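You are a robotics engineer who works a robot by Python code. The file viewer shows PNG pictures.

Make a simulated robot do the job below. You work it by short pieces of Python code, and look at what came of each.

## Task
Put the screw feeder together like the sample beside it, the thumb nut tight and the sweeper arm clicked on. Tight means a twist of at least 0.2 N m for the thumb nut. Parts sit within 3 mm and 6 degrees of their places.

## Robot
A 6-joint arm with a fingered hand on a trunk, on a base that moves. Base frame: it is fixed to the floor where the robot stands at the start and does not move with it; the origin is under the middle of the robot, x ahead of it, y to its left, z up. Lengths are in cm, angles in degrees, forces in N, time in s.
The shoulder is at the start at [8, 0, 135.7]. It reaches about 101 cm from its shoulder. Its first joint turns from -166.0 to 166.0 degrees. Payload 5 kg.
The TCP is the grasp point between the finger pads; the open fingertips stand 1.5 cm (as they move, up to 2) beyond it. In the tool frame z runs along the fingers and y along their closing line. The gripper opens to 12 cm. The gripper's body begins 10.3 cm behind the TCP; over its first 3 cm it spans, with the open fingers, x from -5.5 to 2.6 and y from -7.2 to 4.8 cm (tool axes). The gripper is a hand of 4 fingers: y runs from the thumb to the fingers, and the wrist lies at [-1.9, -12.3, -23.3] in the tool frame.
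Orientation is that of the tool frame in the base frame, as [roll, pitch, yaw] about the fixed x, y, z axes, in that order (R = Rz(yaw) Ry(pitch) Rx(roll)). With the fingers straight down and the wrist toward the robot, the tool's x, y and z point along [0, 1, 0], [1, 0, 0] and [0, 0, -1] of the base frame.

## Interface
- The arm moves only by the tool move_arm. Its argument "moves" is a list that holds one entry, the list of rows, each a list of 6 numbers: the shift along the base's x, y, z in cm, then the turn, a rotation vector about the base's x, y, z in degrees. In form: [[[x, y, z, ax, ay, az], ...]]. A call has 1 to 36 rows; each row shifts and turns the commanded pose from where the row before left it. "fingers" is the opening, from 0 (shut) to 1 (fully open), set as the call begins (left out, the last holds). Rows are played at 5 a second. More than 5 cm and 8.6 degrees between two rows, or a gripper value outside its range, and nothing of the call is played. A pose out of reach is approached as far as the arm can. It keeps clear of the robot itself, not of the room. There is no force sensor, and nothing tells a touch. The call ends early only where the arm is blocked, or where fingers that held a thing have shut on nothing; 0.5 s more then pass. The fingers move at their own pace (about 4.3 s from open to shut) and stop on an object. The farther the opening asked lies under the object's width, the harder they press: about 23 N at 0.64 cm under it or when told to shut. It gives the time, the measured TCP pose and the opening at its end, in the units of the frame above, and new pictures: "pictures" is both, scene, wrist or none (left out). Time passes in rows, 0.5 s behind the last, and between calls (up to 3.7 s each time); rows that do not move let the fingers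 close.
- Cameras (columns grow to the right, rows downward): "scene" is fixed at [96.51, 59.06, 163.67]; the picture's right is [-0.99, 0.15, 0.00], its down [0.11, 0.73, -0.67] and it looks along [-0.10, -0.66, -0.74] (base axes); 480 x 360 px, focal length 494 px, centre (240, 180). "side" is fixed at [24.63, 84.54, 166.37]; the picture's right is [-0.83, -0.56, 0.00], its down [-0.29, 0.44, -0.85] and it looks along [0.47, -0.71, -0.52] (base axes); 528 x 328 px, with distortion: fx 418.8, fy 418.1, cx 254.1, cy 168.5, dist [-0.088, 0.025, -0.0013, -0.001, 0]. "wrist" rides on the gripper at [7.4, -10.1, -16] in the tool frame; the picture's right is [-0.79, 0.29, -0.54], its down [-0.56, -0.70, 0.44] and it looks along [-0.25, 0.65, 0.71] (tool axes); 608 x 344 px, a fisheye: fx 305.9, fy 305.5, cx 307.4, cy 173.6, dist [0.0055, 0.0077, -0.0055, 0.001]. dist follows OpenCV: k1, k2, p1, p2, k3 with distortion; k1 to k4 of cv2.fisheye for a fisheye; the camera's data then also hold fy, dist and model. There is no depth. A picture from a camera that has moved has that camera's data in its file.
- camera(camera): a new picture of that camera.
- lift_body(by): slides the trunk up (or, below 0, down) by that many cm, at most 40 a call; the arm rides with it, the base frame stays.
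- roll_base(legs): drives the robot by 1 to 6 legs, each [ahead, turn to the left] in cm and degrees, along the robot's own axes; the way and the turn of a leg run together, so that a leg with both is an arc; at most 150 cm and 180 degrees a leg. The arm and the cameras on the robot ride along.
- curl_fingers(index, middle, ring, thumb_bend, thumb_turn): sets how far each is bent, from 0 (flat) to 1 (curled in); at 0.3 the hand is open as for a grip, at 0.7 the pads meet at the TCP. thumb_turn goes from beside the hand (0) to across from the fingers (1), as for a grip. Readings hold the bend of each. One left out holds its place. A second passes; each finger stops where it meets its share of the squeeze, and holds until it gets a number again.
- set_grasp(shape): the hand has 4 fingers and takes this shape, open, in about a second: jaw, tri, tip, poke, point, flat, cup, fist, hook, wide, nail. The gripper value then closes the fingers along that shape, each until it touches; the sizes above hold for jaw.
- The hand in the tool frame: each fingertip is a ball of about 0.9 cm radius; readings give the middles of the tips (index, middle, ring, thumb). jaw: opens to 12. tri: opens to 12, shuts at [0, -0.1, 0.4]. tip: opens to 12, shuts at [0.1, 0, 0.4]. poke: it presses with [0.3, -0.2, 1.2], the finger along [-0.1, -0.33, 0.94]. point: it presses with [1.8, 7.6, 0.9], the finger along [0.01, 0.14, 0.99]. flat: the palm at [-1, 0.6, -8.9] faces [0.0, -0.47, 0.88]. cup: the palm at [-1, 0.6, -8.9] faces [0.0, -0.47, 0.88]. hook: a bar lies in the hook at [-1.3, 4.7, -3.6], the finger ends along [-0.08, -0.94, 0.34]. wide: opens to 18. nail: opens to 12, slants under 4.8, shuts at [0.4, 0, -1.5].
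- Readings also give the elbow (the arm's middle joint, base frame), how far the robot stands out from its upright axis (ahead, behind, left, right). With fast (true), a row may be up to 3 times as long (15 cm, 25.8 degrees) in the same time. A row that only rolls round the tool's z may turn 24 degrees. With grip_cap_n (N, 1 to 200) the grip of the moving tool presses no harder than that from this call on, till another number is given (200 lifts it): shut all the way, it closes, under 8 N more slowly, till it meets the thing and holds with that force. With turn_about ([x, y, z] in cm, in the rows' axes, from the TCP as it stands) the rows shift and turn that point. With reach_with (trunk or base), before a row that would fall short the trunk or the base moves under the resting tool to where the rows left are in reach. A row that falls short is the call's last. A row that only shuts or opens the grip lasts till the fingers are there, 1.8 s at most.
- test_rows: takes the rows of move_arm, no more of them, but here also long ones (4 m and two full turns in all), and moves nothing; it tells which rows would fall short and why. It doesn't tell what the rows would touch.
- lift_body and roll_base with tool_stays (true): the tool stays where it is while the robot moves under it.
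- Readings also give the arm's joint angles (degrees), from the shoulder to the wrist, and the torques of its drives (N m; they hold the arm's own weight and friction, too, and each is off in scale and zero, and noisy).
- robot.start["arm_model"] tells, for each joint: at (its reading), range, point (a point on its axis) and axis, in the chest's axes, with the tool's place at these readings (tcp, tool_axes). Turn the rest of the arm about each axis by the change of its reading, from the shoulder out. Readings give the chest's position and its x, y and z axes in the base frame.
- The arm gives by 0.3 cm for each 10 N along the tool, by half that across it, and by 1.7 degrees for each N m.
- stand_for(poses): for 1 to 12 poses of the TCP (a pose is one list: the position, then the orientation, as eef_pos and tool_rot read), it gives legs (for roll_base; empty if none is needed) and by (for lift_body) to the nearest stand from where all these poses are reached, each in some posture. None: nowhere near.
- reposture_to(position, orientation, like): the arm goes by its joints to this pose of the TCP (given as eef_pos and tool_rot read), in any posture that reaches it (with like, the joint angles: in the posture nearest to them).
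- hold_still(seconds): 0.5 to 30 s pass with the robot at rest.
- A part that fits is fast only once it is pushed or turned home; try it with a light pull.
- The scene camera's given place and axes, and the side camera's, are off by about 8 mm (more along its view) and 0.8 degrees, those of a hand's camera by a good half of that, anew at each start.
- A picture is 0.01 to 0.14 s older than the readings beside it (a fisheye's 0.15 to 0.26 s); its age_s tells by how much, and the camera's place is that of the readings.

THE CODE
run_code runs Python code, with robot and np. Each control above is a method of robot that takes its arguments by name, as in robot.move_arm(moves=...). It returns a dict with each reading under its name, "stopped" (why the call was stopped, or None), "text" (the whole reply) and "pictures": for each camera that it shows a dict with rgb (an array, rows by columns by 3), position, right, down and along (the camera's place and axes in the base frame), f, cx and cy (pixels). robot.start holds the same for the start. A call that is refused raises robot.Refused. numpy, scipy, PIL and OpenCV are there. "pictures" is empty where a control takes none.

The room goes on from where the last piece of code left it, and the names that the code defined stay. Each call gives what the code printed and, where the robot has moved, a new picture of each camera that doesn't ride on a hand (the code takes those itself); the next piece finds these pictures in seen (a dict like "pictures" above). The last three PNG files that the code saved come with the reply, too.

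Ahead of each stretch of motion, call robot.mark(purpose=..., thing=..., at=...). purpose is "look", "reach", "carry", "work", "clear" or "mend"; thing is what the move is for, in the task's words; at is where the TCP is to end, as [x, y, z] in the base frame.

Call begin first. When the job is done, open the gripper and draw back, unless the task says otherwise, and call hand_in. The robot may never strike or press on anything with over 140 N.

Request:
begin()

```text
The code runs in /workdir/runs/start0.
time_s: 0.0
eef_pos: [68.25, 21.13, 113.71]
tool_rot: [179.9, 0.0, 89.9]
width: 11.94
shape: jaw
bend: [0.3, 0.3, 0.3, 0.3, 0.97]
fingertips: [[0.84, 6.78, 0.36], [-1.45, 6.83, 0.52], [-3.62, 6.86, -0.01], [-0.11, -6.86, 0.21]]
joint angles: [-21.8, 44.9, 0.0, 105.4, -14.3, -114.7, 11.7]
joint torques: [1.2, 20.8, 0.16, 4.18, -0.23, 1.42, -0.25]
elbow: [37.14, 11.66, 109.7]
trunk travel left (down, up): [-63.6, 20.4]
robot x, y, heading: [-0.04, 0.01, 0.1]
stands out: [77.4, 29.6, 33.8, 33.8]
chest position: [-0.08, -0.08, 135.67]
chest axes: [[1.0, 0.0, -0.0001], [0.0, 1.0, -0.0001], [0.0001, 0.0001, 1.0]]
at 0 s; pictures: scene, side
```

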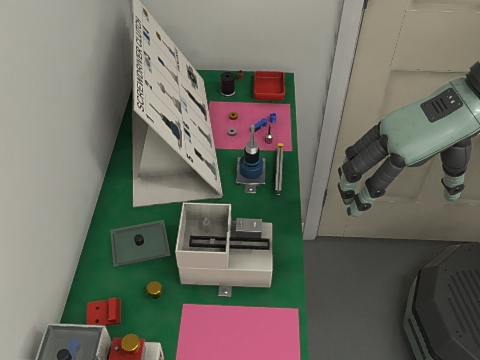

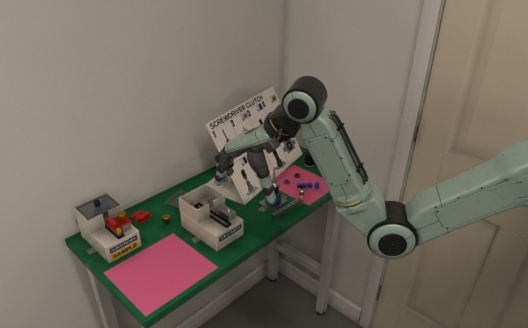

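```python
from PIL import Image
import cv2
print(robot.start.keys())
print(robot.start['arm_model'])
def save(img,name,scale=2,box=None):
    im=Image.fromarray(img)
    if box: im=im.crop(box)
    im=im.resize((int(im.width*scale),int(im.height*scale)),Image.LANCZOS)
    im.save(name)
P={}
for c in ['scene','side','wrist']:
    r=robot.camera(camera=c)
    P[c]=r['pictures'][c]
    print({k:v for k,v in P[c].items() if k!='rgb'})
    save(P[c]['rgb'],c+'.png',3)
```

```text
dict_keys(['stopped', 'text', 'time_s', 'eef_pos', 'tool_rot', 'width', 'shape', 'bend', 'fingertips', 'joint angles', 'joint torques', 'elbow', 'trunk travel left (down, up)', 'robot x, y, heading', 'stands out', 'chest position', 'chest axes', 'pictures', 'arm_model'])
{'at': [-21.84, 44.93, 0.0, 105.44, -14.25, -114.7, 11.69], 'range': [[-164.0, 164.0], [-66.0, 124.0], [0.0, 0.0], [2.0, 147.0], [-164.0, 164.0], [-115.0, 115.0], [-172.0, 172.0]], 'point': [[7.99, -0.01, 10.51], [7.99, -0.01, 0.01], [15.99, 3.2, -8.64], [37.22, 11.71, -26.08], [45.33, 14.96, -18.54], [55.94, 19.21, 1.55], [60.15, 19.21, -4.04]], 'axis': [[0.0001, 0.0001, -1.0], [0.3721, -0.9282, 0.0], [0.0, 0.0, 0.0], [0.3721, -0.9282, 0.0], [0.4589, 0.1839, 0.8693], [0.162, -0.9793, 0.1217], [0.6019, 0.0003, -0.7986]], 'slides': [False, False, False, False, False, False, False], 'tcp': [68.24, 21.16, -21.74], 'tool_axes': [[-0.0002, 1.0, 0.0003], [1.0, 0.0002, 0.0001], [0.0001, 0.0003, -1.0]]}
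{'position': array([ 96.51,  59.06, 163.67]), 'right': array([-0.9882,  0.1532,  0.    ]), 'down': array([ 0.1139,  0.7345, -0.669 ]), 'along': array([-0.1025, -0.6611, -0.7433]), 'f': 494.5, 'cx': 240.0, 'cy': 180.0, 'age_s': 0.081}
{'position': array([ 24.63,  84.54, 166.37]), 'right': array([-0.8304, -0.5572,  0.    ]), 'down': array([-0.2919,  0.4351, -0.8517]), 'along': array([ 0.4746, -0.7073, -0.524 ]), 'f': 418.8, 'cx': 254.1, 'cy': 168.5, 'fy': 418.1, 'dist': array([-0.088 ,  0.025 , -0.0013, -0.001 ,  0.    ]), 'model': 'radial', 'age_s': 0.099}
{'position': array([ 58.18,  28.44, 129.88]), 'right': array([ 0.289 , -0.789 ,  0.5422]), 'down': array([-0.6998, -0.5606, -0.4428]), 'along': array([ 0.6533, -0.2514, -0.7141]), 'f': 305.9, 'cx': 307.4, 'cy': 173.6, 'fy': 305.5, 'dist': array([ 0.0055,  0.0077, -0.0055,  0.001 ]), 'model': 'fisheye', 'age_s': 0.23}
at 0 s; pictures: scene.png, side.png, wrist.png
```

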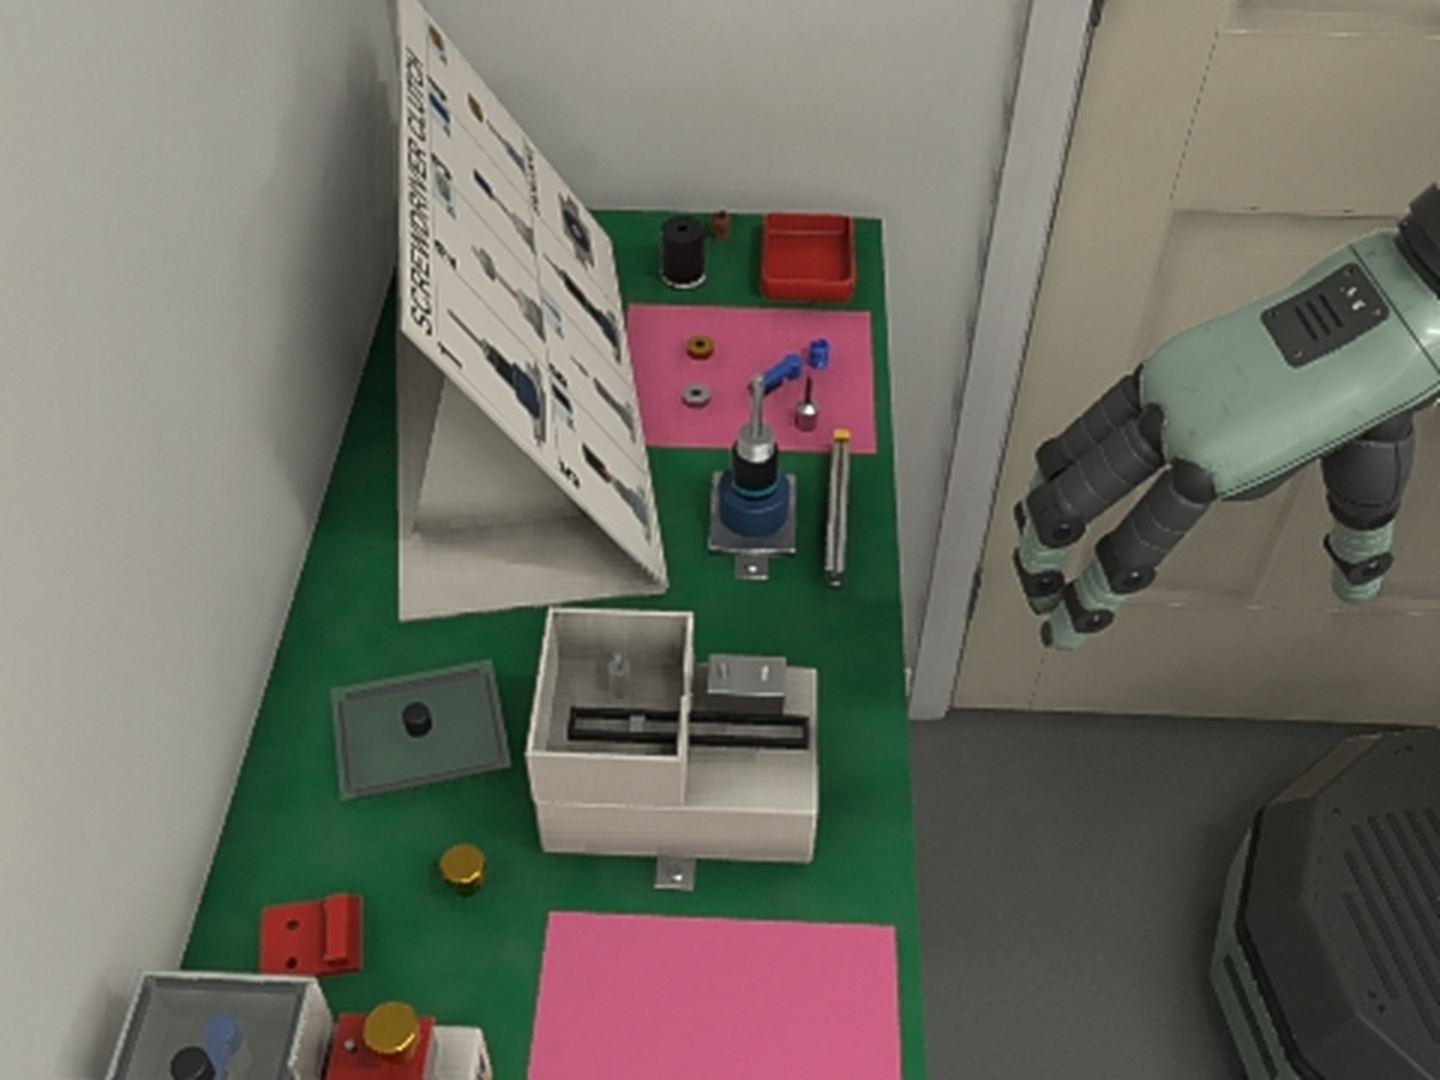

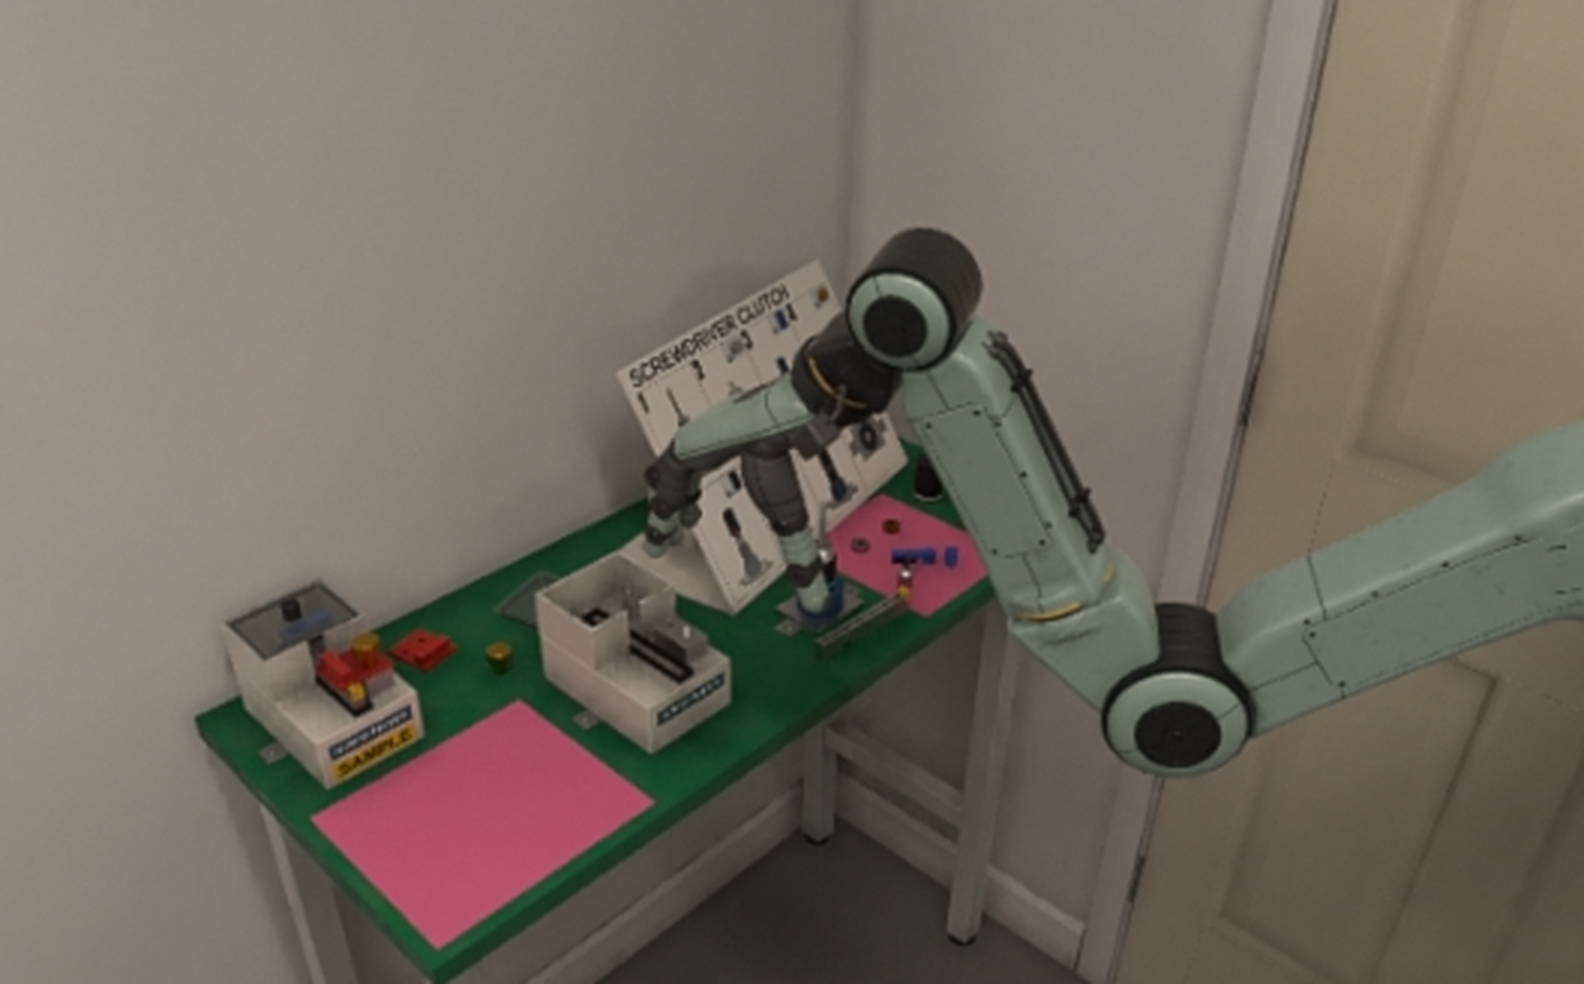

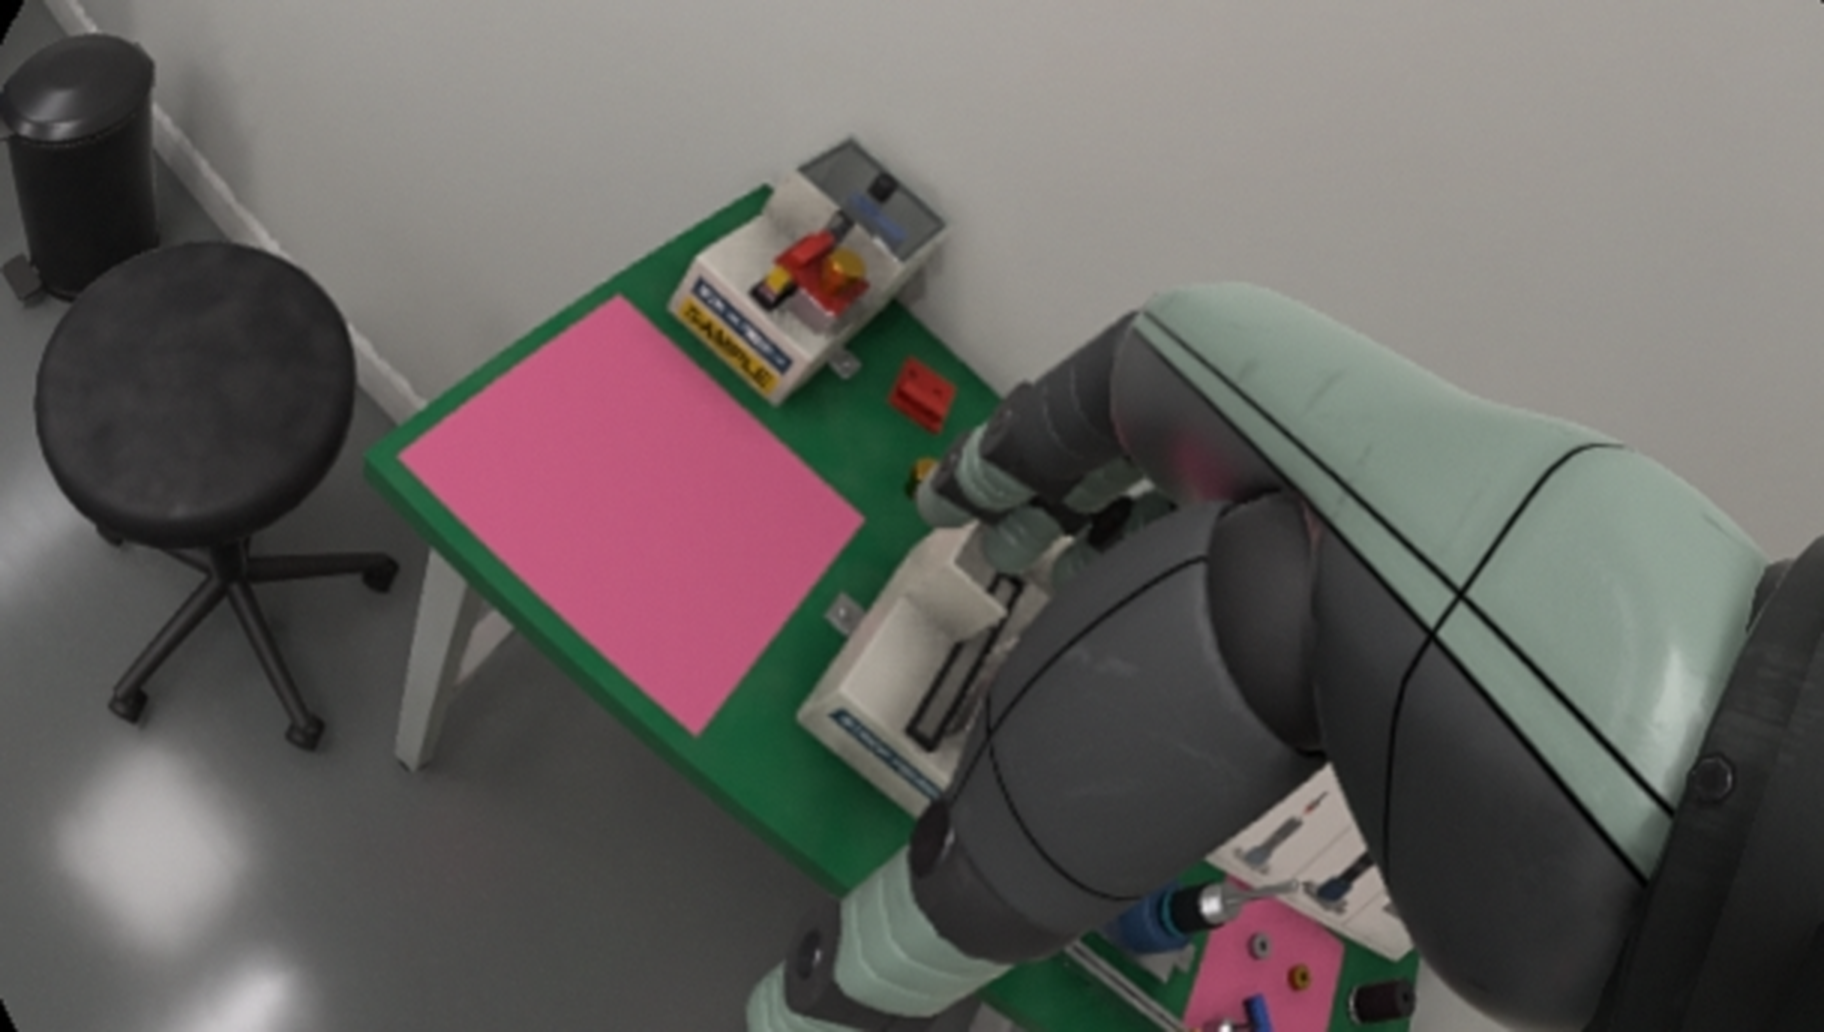

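```python
def grab(c,n=6):
    acc=[]
    for i in range(n):
        p=robot.camera(camera=c)['pictures'][c]
        acc.append(p['rgb'].astype(float))
    p=dict(p); p['rgb']=np.clip(np.mean(acc,0)+.5,0,255).astype(np.uint8)
    p['sd']=np.std(acc,0).mean()
    return p
for c in P:
    P[c]=grab(c); print(c,P[c]['sd'])
print(robot.camera(camera='scene')['text'])
save(P['scene']['rgb'],'a.png',10,(190,60,310,210))
save(P['scene']['rgb'],'b.png',8,(100,190,290,310))
save(P['scene']['rgb'],'c.png',10,(30,270,180,360))
```

```text
scene 0.6933831705661979
side 0.6640224534534567
wrist 4.69943963417505
taken
at 0 s; pictures: a.png, b.png, c.png
```

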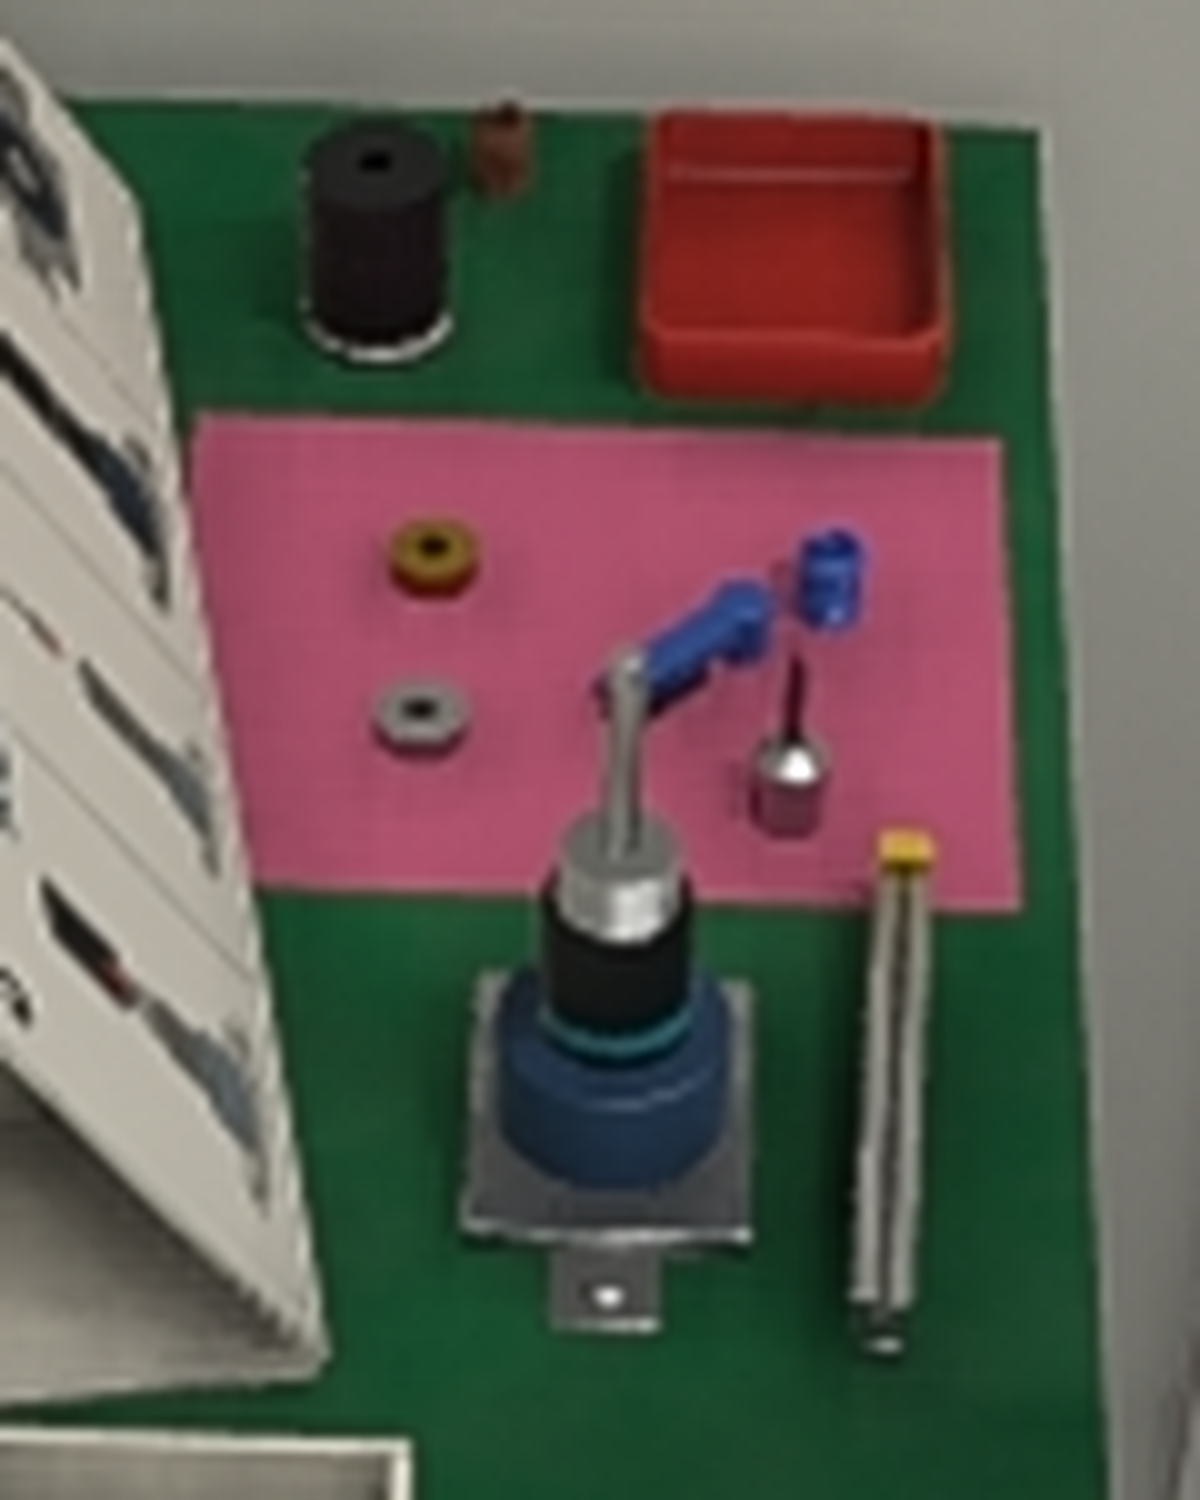

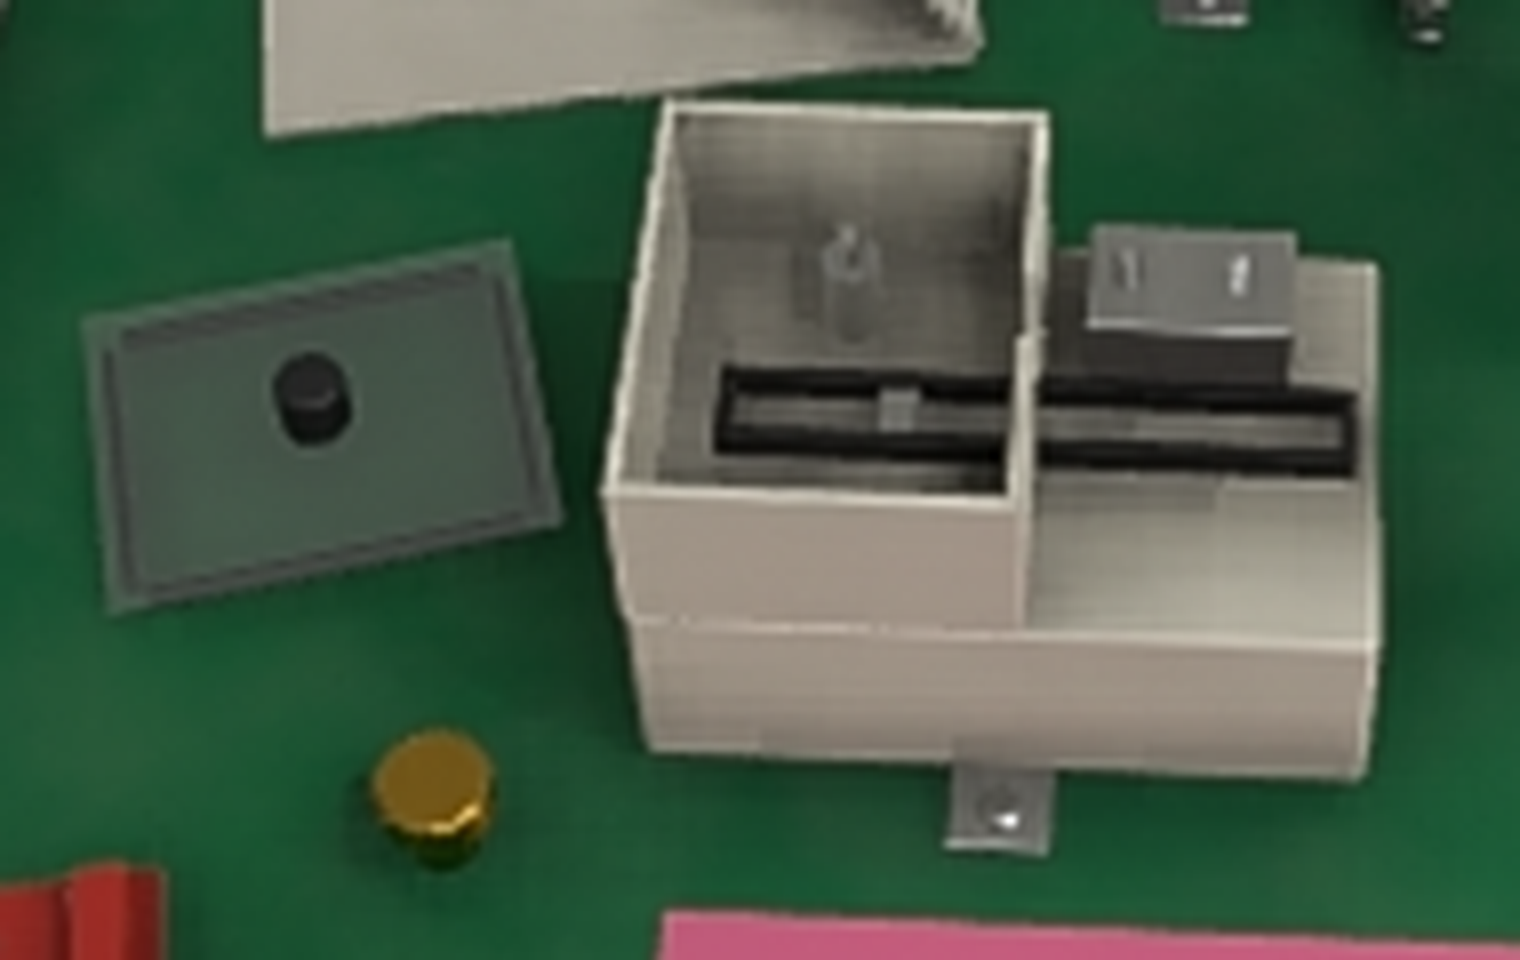

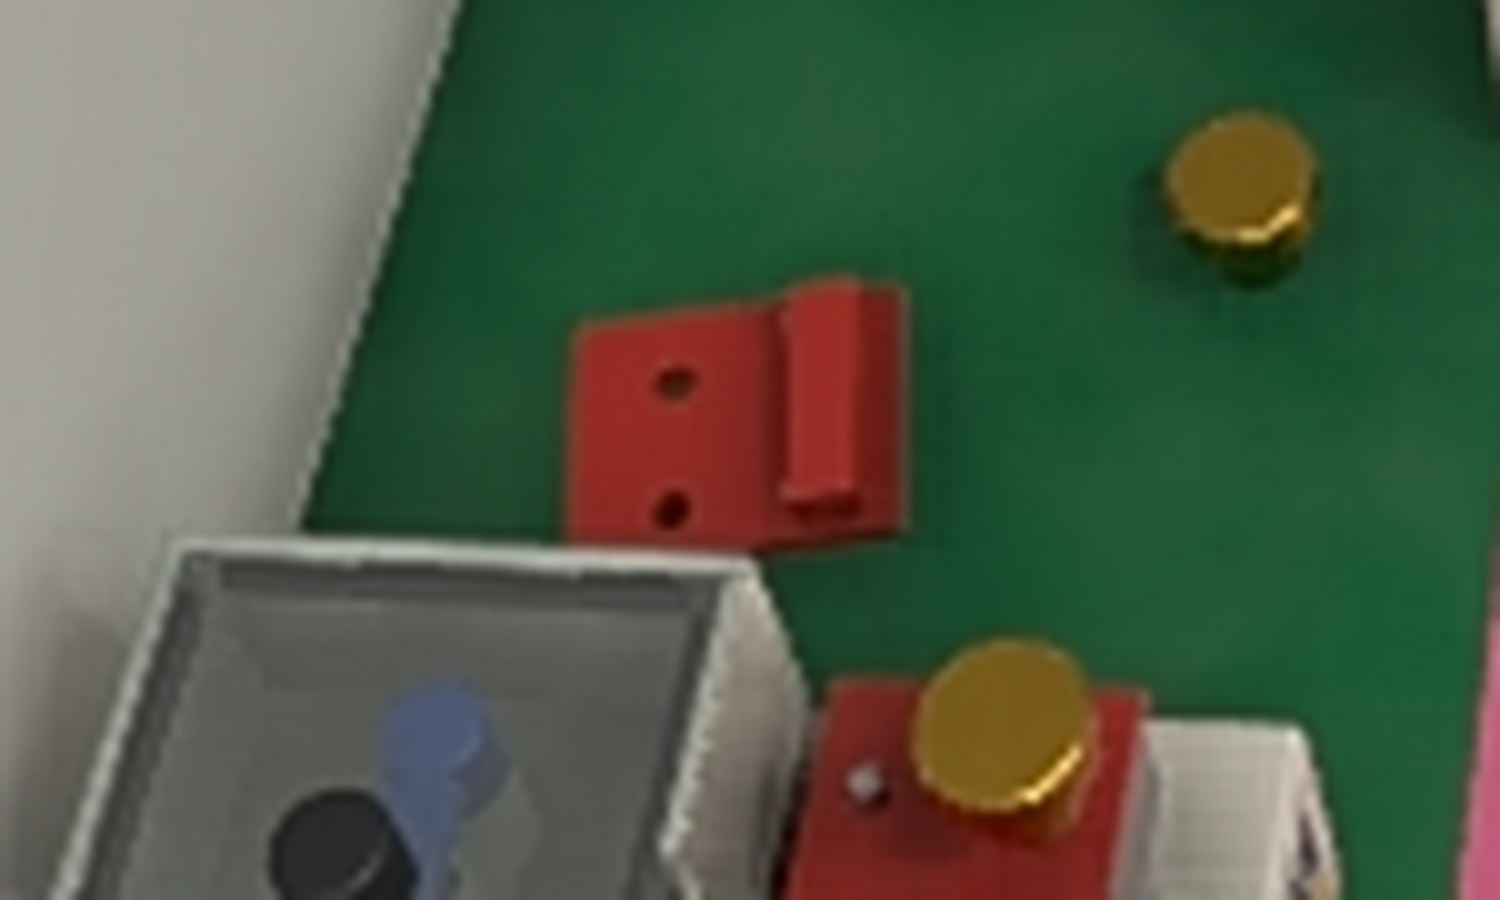

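```python
save(P['side']['rgb'],'a.png',8,(60,175,260,280))
save(P['side']['rgb'],'b.png',12,(240,145,350,235))
save(P['wrist']['rgb'],'c.png',11,(210,40,340,155))
```

```text
at 0 s; pictures: a.png, b.png, c.png
```

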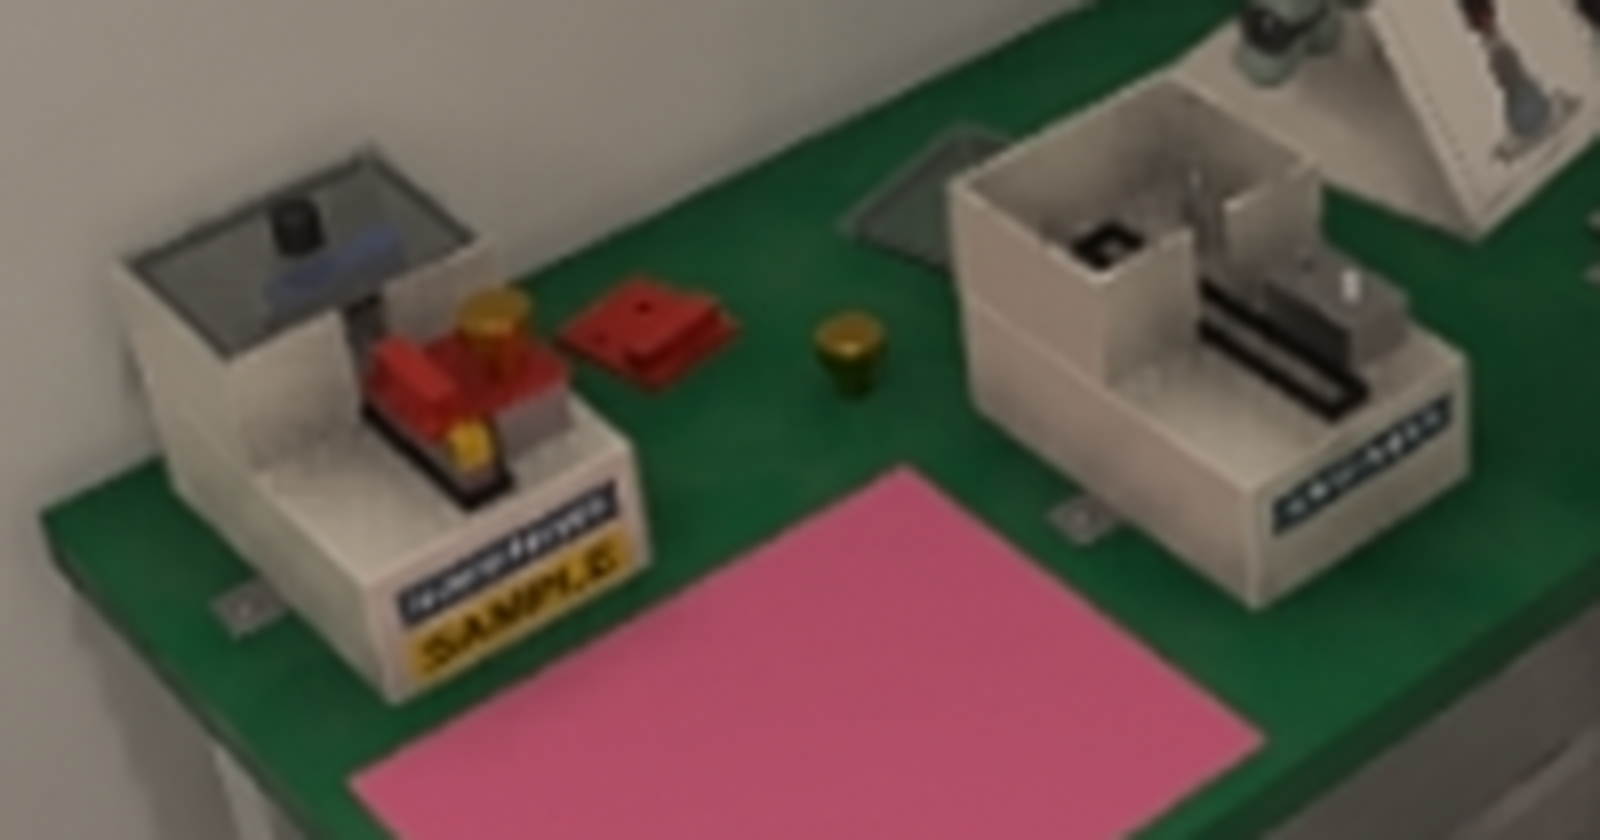

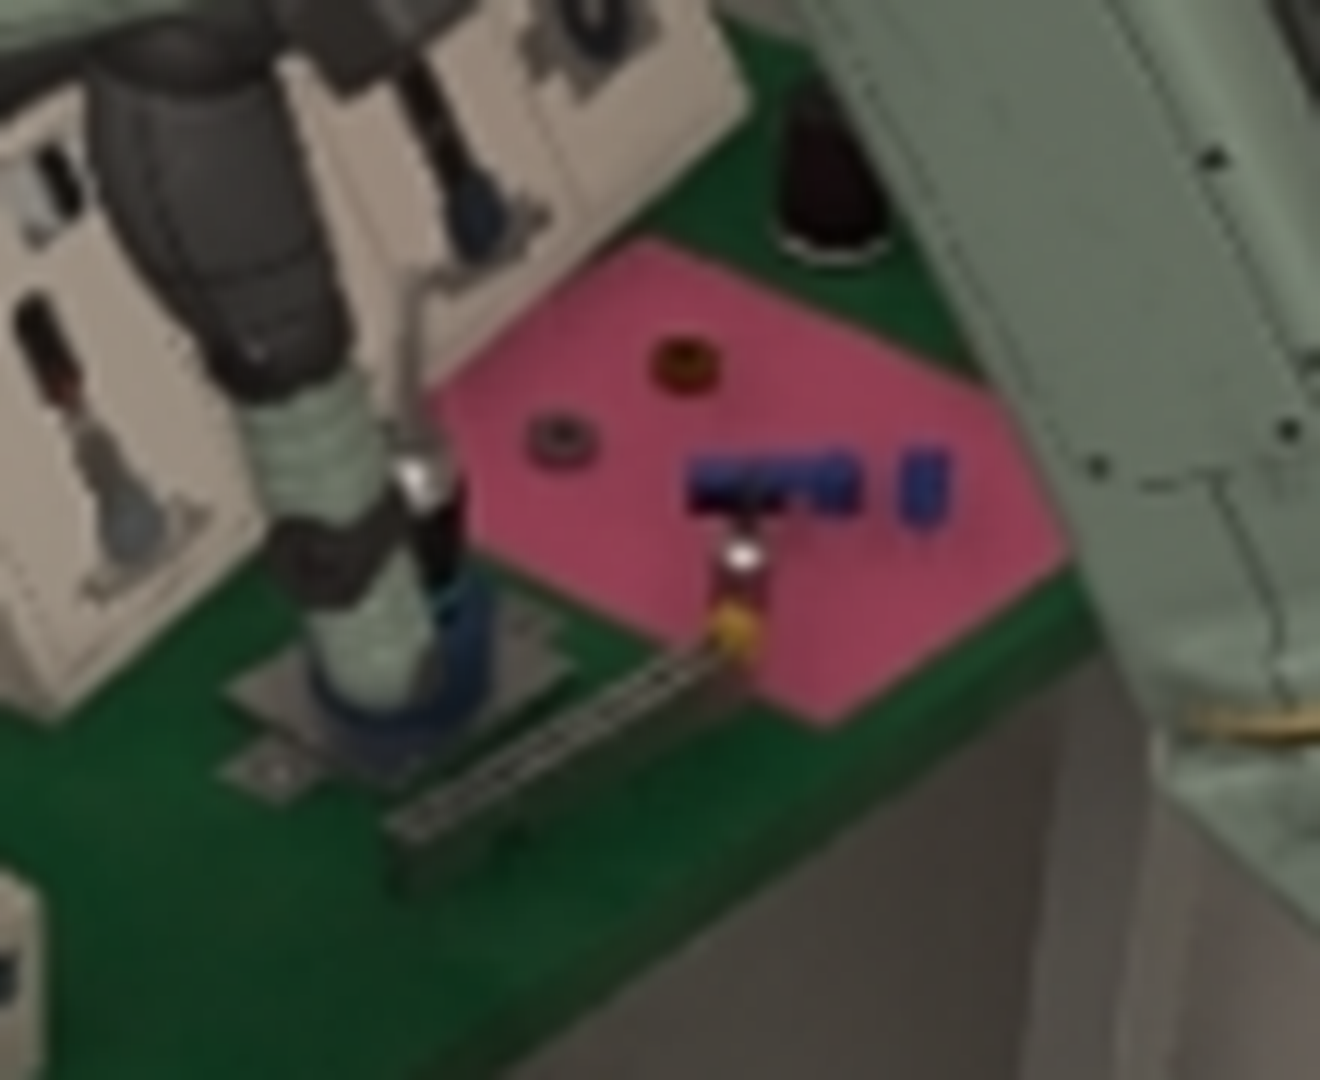

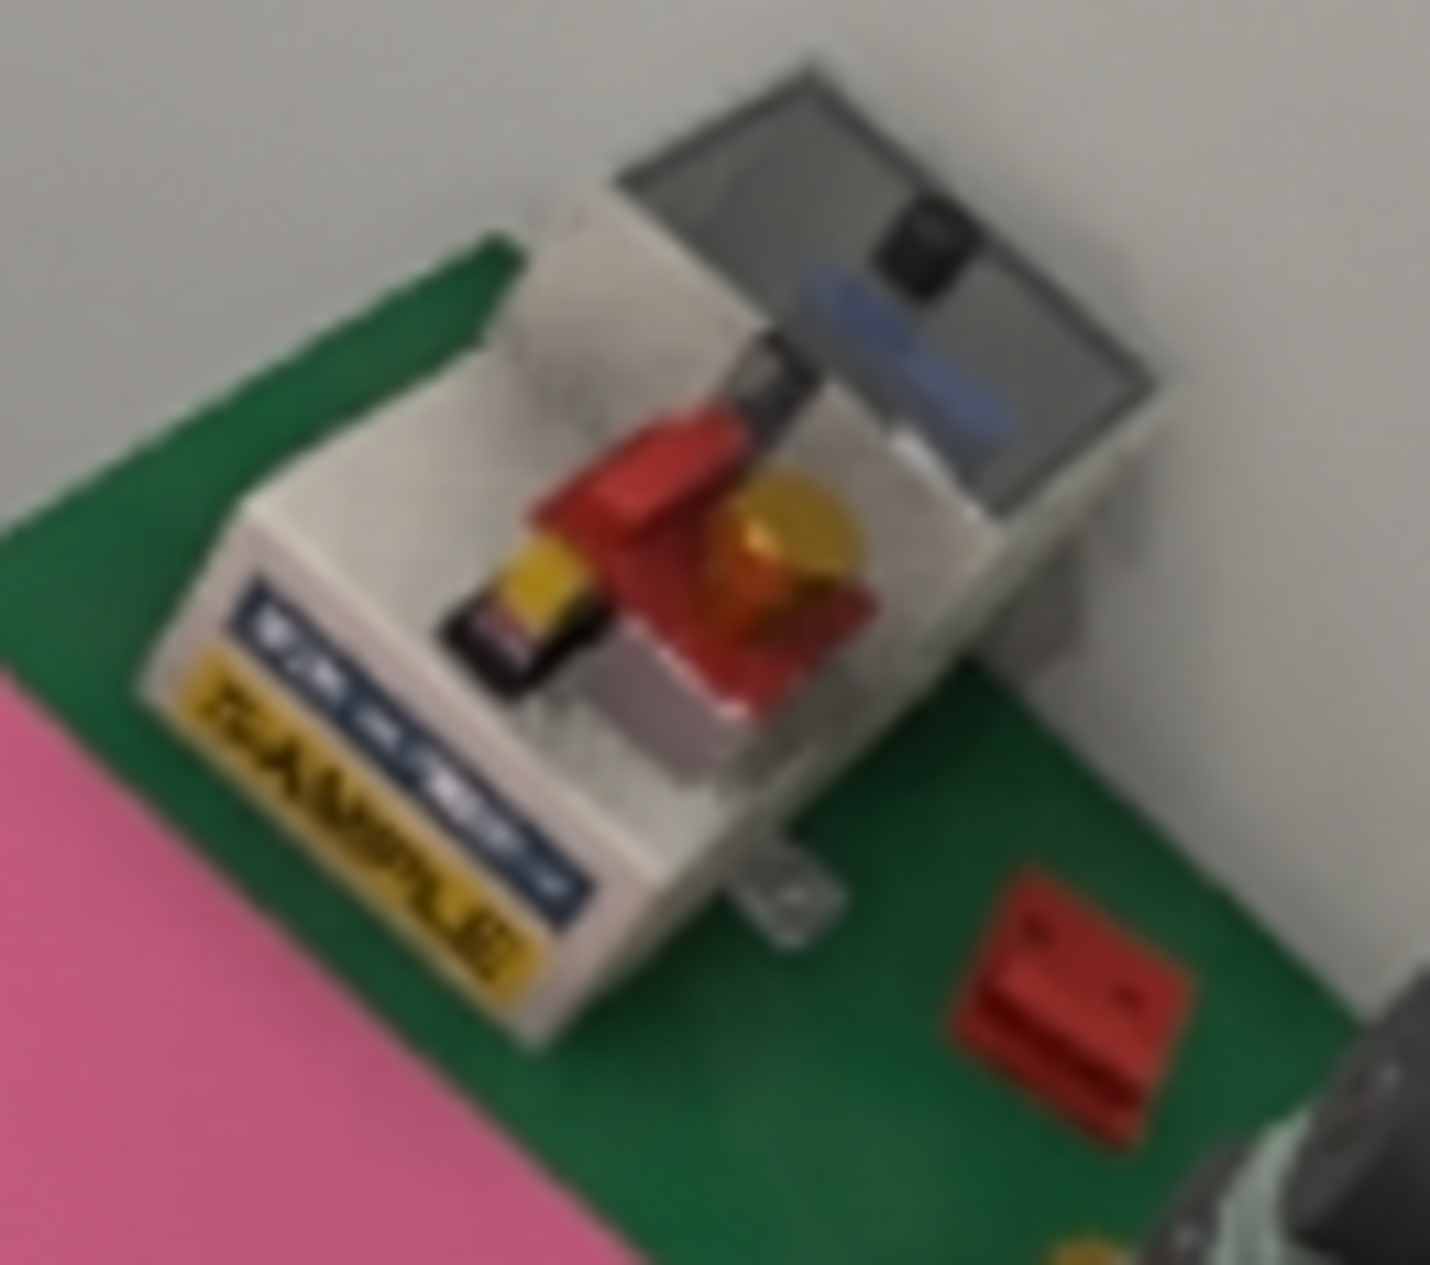

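```python
from scipy.spatial.transform import Rotation as Rot
from scipy.optimize import least_squares
np.set_printoptions(precision=2,suppress=True,linewidth=160)
def camR(c):
    M=np.array([c['right'],c['down'],c['along']],float).T
    u,s,vt=np.linalg.svd(M); return u@vt
def proj(c,X):
    X=np.atleast_2d(np.array(X,float)); q=(X-c['position'])@camR(c)
    m=c.get('model'); fx=c['f']; fy=c.get('fy',fx)
    if m=='fisheye':
        r=np.hypot(q[:,0],q[:,1]); th=np.arctan2(r,q[:,2]); k=c['dist']
        td=th*(1+k[0]*th**2+k[1]*th**4+k[2]*th**6+k[3]*th**8)
        x=q[:,0]/np.maximum(r,1e-9)*td; y=q[:,1]/np.maximum(r,1e-9)*td
    else:
        x=q[:,0]/q[:,2]; y=q[:,1]/q[:,2]
        if m=='radial':
            k1,k2,p1,p2,k3=c['dist']; r2=x*x+y*y; g=1+k1*r2+k2*r2**2+k3*r2**3
            x,y=x*g+2*p1*x*y+p2*(r2+2*x*x), y*g+p1*(r2+2*y*y)+2*p2*x*y
    return np.c_[fx*x+c['cx'],fy*y+c['cy']]
def ray(c,uv):
    m=c.get('model'); fx=c['f']; fy=c.get('fy',fx)
    x=(uv[0]-c['cx'])/fx; y=(uv[1]-c['cy'])/fy
    if m=='fisheye':
        td=np.hypot(x,y); th=td; k=c['dist']
        for i in range(20): th=td/(1+k[0]*th**2+k[1]*th**4+k[2]*th**6+k[3]*th**8)
        d=np.array([x/td*np.sin(th),y/td*np.sin(th),np.cos(th)])
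    else:
        if m=='radial':
            k1,k2,p1,p2,k3=c['dist']; x0,y0=x,y
            for i in range(20):
                r2=x*x+y*y; g=1+k1*r2+k2*r2**2+k3*r2**3
                x,y=(x0-2*p1*x*y-p2*(r2+2*x*x))/g,(y0-p1*(r2+2*y*y)-2*p2*x*y)/g
        d=np.array([x,y,1.])
    d=camR(c)@d; return d/np.linalg.norm(d)
def onz(c,uv,z):
    d=ray(c,uv); return c['position']+d*(z-c['position'][2])/d[2]
def tri(obs):
    A=np.zeros((3,3)); b=np.zeros(3)
    for c,uv in obs:
        d=ray(c,uv); M=np.eye(3)-np.outer(d,d); A+=M; b+=M@c['position']
    X=np.linalg.solve(A,b)
    f=lambda X: np.concatenate([proj(c,X)[0]-uv for c,uv in obs])
    X=least_squares(f,X).x
    return X,f(X)
V={'scene':P['scene'],'side':P['side'],'w0':P['wrist']}
sb=lambda u,v:(100+u/8,190+v/8); sa=lambda u,v:(190+u/10,60+v/10); sc=lambda u,v:(30+u/10,270+v/10)
da=lambda u,v:(60+u/8,175+v/8); db=lambda u,v:(240+u/12,145+v/12); wc=lambda u,v:(210+u/11,40+v/11); t3=lambda u,v:(u/3,v/3)
OBS={
'hA':{'scene':sb(668,100),'side':da(1165,72)},
'hB':{'scene':sb(1048,115),'side':da(1318,160)},
'hC':{'scene':sb(603,493),'side':da(950,185)},
'hD':{'scene':sb(1030,508),'side':da(1105,285)},
'b_bot_fl':{'scene':sb(1365,778),'side':da(1257,610),'w0':t3(797,716)},
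'b_top_fl':{'scene':sb(1380,645),'side':da(1252,487),'w0':t3(832,686)},
'b_top_fr':{'scene':sb(1378,262),'side':da(1467,357)},
'b_bot_bl':{'scene':sb(648,750),'side':da(975,408)},
'nut':{'scene':sb(433,780),'side':da(850,333)},
'm_br':{'scene':sb(665,912),'side':da(905,463),'w0':t3(866,519)},
'm_fr':{'scene':t3(895,927),'side':da(1268,740),'w0':t3(697,737)},
'm_bl':{'side':da(347,782),'w0':t3(618,294)},
'm_fl':{'side':t3(439,948),'w0':t3(398,457)},
'snut':{'scene':sc(1003,722),'side':da(495,310),'w0':wc(800,525)},
'hole1':{'scene':sc(675,381),'side':da(645,307),'w0':wc(1128,997)},
'hole2':{'scene':sc(671,510),'side':da(600,337),'w0':wc(1037,930)},
'yel':{'scene':sa(907,845),'side':db(735,618)},
'railend':{'scene':sa(880,1303),'side':db(398,832)},
'hub':{'scene':sa(742,600),'side':db(835,465)},
'spring':{'scene':sa(832,548),'side':db(927,460)},
'brass':{'scene':sa(433,547),'side':db(686,357),'w0':t3(1300,977)},
'washer':{'scene':sa(420,710),'side':db(562,433),'w0':t3(1261,944)},
'm2_fl':{'scene':sa(1022,912),'side':db(828,727)},
'spindle':{'scene':sa(628,660),'side':db(415,275),'w0':t3(1297,886)},
'stud':{'scene':sb(1241,258),'side':da(1351,273)},
'post':{'scene':sb(848,235),'side':da(1194,175)},
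'tab':{'scene':sb(1000,810),'side':da(1083,518),'w0':t3(845,611)},
'sign_top':{'scene':t3(402,330),'side':t3(617,373)},
'sign_bot':{'scene':t3(667,588),'side':t3(733,613)},
}
for k,o in OBS.items():
    X,e=tri([(V[c],np.array(uv)) for c,uv in o.items()]); print(k,X,e)
```

```text
hA [97.99  1.39 93.98] [-0.24  1.91  2.08 -2.61]
hB [89.49  2.9  93.76] [-0.2   1.61  1.66 -2.13]
hC [100.18  11.43  93.5 ] [-0.26  1.85  2.28 -2.47]
hD [91.34 13.09 93.44] [-0.23  1.63  1.9  -2.1 ]
b_bot_fl [83.71 13.98 81.58] [ 0.18  1.98  3.74 -0.21  1.25 -1.56]
b_top_fl [83.56 14.28 87.46] [ 1.03  3.2   3.27  0.68  3.16 -1.44]
b_top_fr [81.86  4.2  88.41] [-0.19  1.49  1.49 -1.84]
b_bot_bl [100.2   11.33  82.68] [-0.31  2.04  2.53 -2.51]
nut [104.84  13.03  85.51] [-0.32  2.06  2.69 -2.6 ]
m_br [100.1   15.03  81.54] [ 0.17  2.77  3.87 -0.19  2.27 -1.33]
m_fr [79.44 18.79 81.02] [ 0.58  1.86  4.06  0.53  1.78 -2.09]
m_bl [104.96  39.33  80.57] [ 2.02  2.72  1.56 -2.14]
m_fl [83.72 42.86 80.9 ] [ 3.66  2.7   1.38 -2.93]
snut [107.72  26.44  93.12] [ 0.61  4.2   4.32 -0.51  4.37 -0.86]
hole1 [115.26  14.07  82.31] [ 0.14  3.62  4.07 -1.    3.14 -0.89]
hole2 [115.21  16.6   82.37] [ 0.23  3.69  4.08 -0.9   3.38 -0.88]
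yel [ 75.03 -19.41  85.52] [-0.12  1.11  0.89 -1.39]
railend [78.24 -6.77 84.71] [-0.13  1.06  0.95 -1.3 ]
hub [ 76.94 -29.29  84.54] [-0.11  1.16  0.88 -1.48]
spring [ 74.52 -30.38  84.96] [-0.1   1.08  0.81 -1.37]
brass [ 83.78 -33.79  83.37] [ 0.06  0.93  2.24 -1.04 -0.15 -1.2 ]
washer [ 84.93 -28.13  83.22] [ 0.    0.88  2.27 -1.06 -0.22 -1.13]
m2_fl [ 72.07 -19.68  82.71] [-0.1   0.98  0.78 -1.19]
spindle [ 82.38 -15.07  96.22] [-0.01  0.26  2.98 -0.82 -0.74 -1.53]
stud [85.59  6.24 92.03] [-0.19  1.43  1.49 -1.83]
post [94.31  4.38 92.12] [-0.23  1.78  1.94 -2.35]
tab [92.23 13.76 81.75] [ 0.32  2.79  3.65 -0.35  2.12 -1.27]
sign_top [104.34  -7.4  109.37] [-0.13  1.32  1.29 -2.15]
sign_bot [89.95 -7.89 83.48] [-0.2   1.61  1.56 -2.04]
at 0 s; pictures: none, as the robot has not moved
```

```python
from PIL import ImageDraw
def Rtool(r): return Rot.from_euler('xyz',r['tool_rot'],degrees=True).as_matrix()
def tips(r): return np.array(r['eef_pos'])+np.array(r['fingertips'])@Rtool(r).T
def view(c,name,box=None,scale=3,pts=None,lines=None,balls=None,gamma=1.0,grid=0,sharp=0):
    img=c['rgb']
    if gamma!=1: img=(255*(img/255.)**gamma).astype(np.uint8)
    if sharp:
        f=img.astype(np.float32); img=np.clip(f+sharp*(f-cv2.GaussianBlur(f,(0,0),1.0)),0,255).astype(np.uint8)
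    im=Image.fromarray(img)
    if box is None: box=(0,0,im.width,im.height)
    im=im.crop(box); im=im.resize((int(im.width*scale),int(im.height*scale)),Image.BICUBIC)
    d=ImageDraw.Draw(im); T=lambda X:(proj(c,X)-box[:2])*scale
    if grid:
        for x in range((box[0]//grid+1)*grid,box[2],grid):
            d.line([((x-box[0])*scale,0),((x-box[0])*scale,8)],fill='white'); d.text(((x-box[0])*scale+2,8),str(x),fill='white')
        for y in range((box[1]//grid+1)*grid,box[3],grid):
            d.line([(0,(y-box[1])*scale),(8,(y-box[1])*scale)],fill='white'); d.text((10,(y-box[1])*scale-5),str(y),fill='white')
    if pts is not None:
        for u,v in T(pts): d.line([(u-5,v),(u+5,v)],fill='cyan'); d.line([(u,v-5),(u,v+5)],fill='cyan')
    for L in (lines or []):
        L=np.array(L,float); 
        Q=np.concatenate([np.linspace(L[i],L[i+1],6) for i in range(len(L)-1)])
        d.line([tuple(p) for p in T(Q)],fill='cyan')
    for X,r in (balls or []):
        a=np.array(X)-c['position']; a/=np.linalg.norm(a); e1=np.cross(a,[0.1,0.2,1]); e1/=np.linalg.norm(e1); e2=np.cross(a,e1)
        t=np.linspace(0,2*np.pi,40)[:,None]
        d.line([tuple(p) for p in T(X+r*(np.cos(t)*e1+np.sin(t)*e2))],fill='yellow')
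    im.save(name); return im
r0=robot.start
B=[(x,0.9) for x in tips(r0)]
view(V['scene'],'a.png',(325,140,475,230),8,balls=B,grid=10)
view(V['side'],'b.png',(200,145,300,220),10,balls=B,grid=10)
view(V['w0'],'c.png',(220,120,420,344),5,balls=B,grid=10)
for k in V: print(k,proj(V[k],tips(r0)))
R0=Rtool(r0); print(R0.T@(V['w0']['position']-r0['eef_pos'])); print(np.round(R0.T@camR(V['w0']),4).tolist())
print(robot.camera(camera='wrist').keys())
```

```text
scene [[359.84 210.53]
 [353.89 197.96]
 [349.48 183.28]
 [456.25 192.28]]
side [[223.64 182.45]
 [229.47 178.47]
 [234.81 172.42]
 [276.68 199.46]]
w0 [[320.26 163.05]
 [340.85 179.38]
 [364.26 190.77]
 [270.13 334.9 ]]
[  7.29 -10.05 -16.19]
[[-0.7885, -0.5618, -0.2503], [0.2913, -0.6996, 0.6525], [-0.5417, 0.4416, 0.7153]]
dict_keys(['stopped', 'text', 'taken', 'pictures'])
at 0 s; pictures: a.png, b.png, c.png
```

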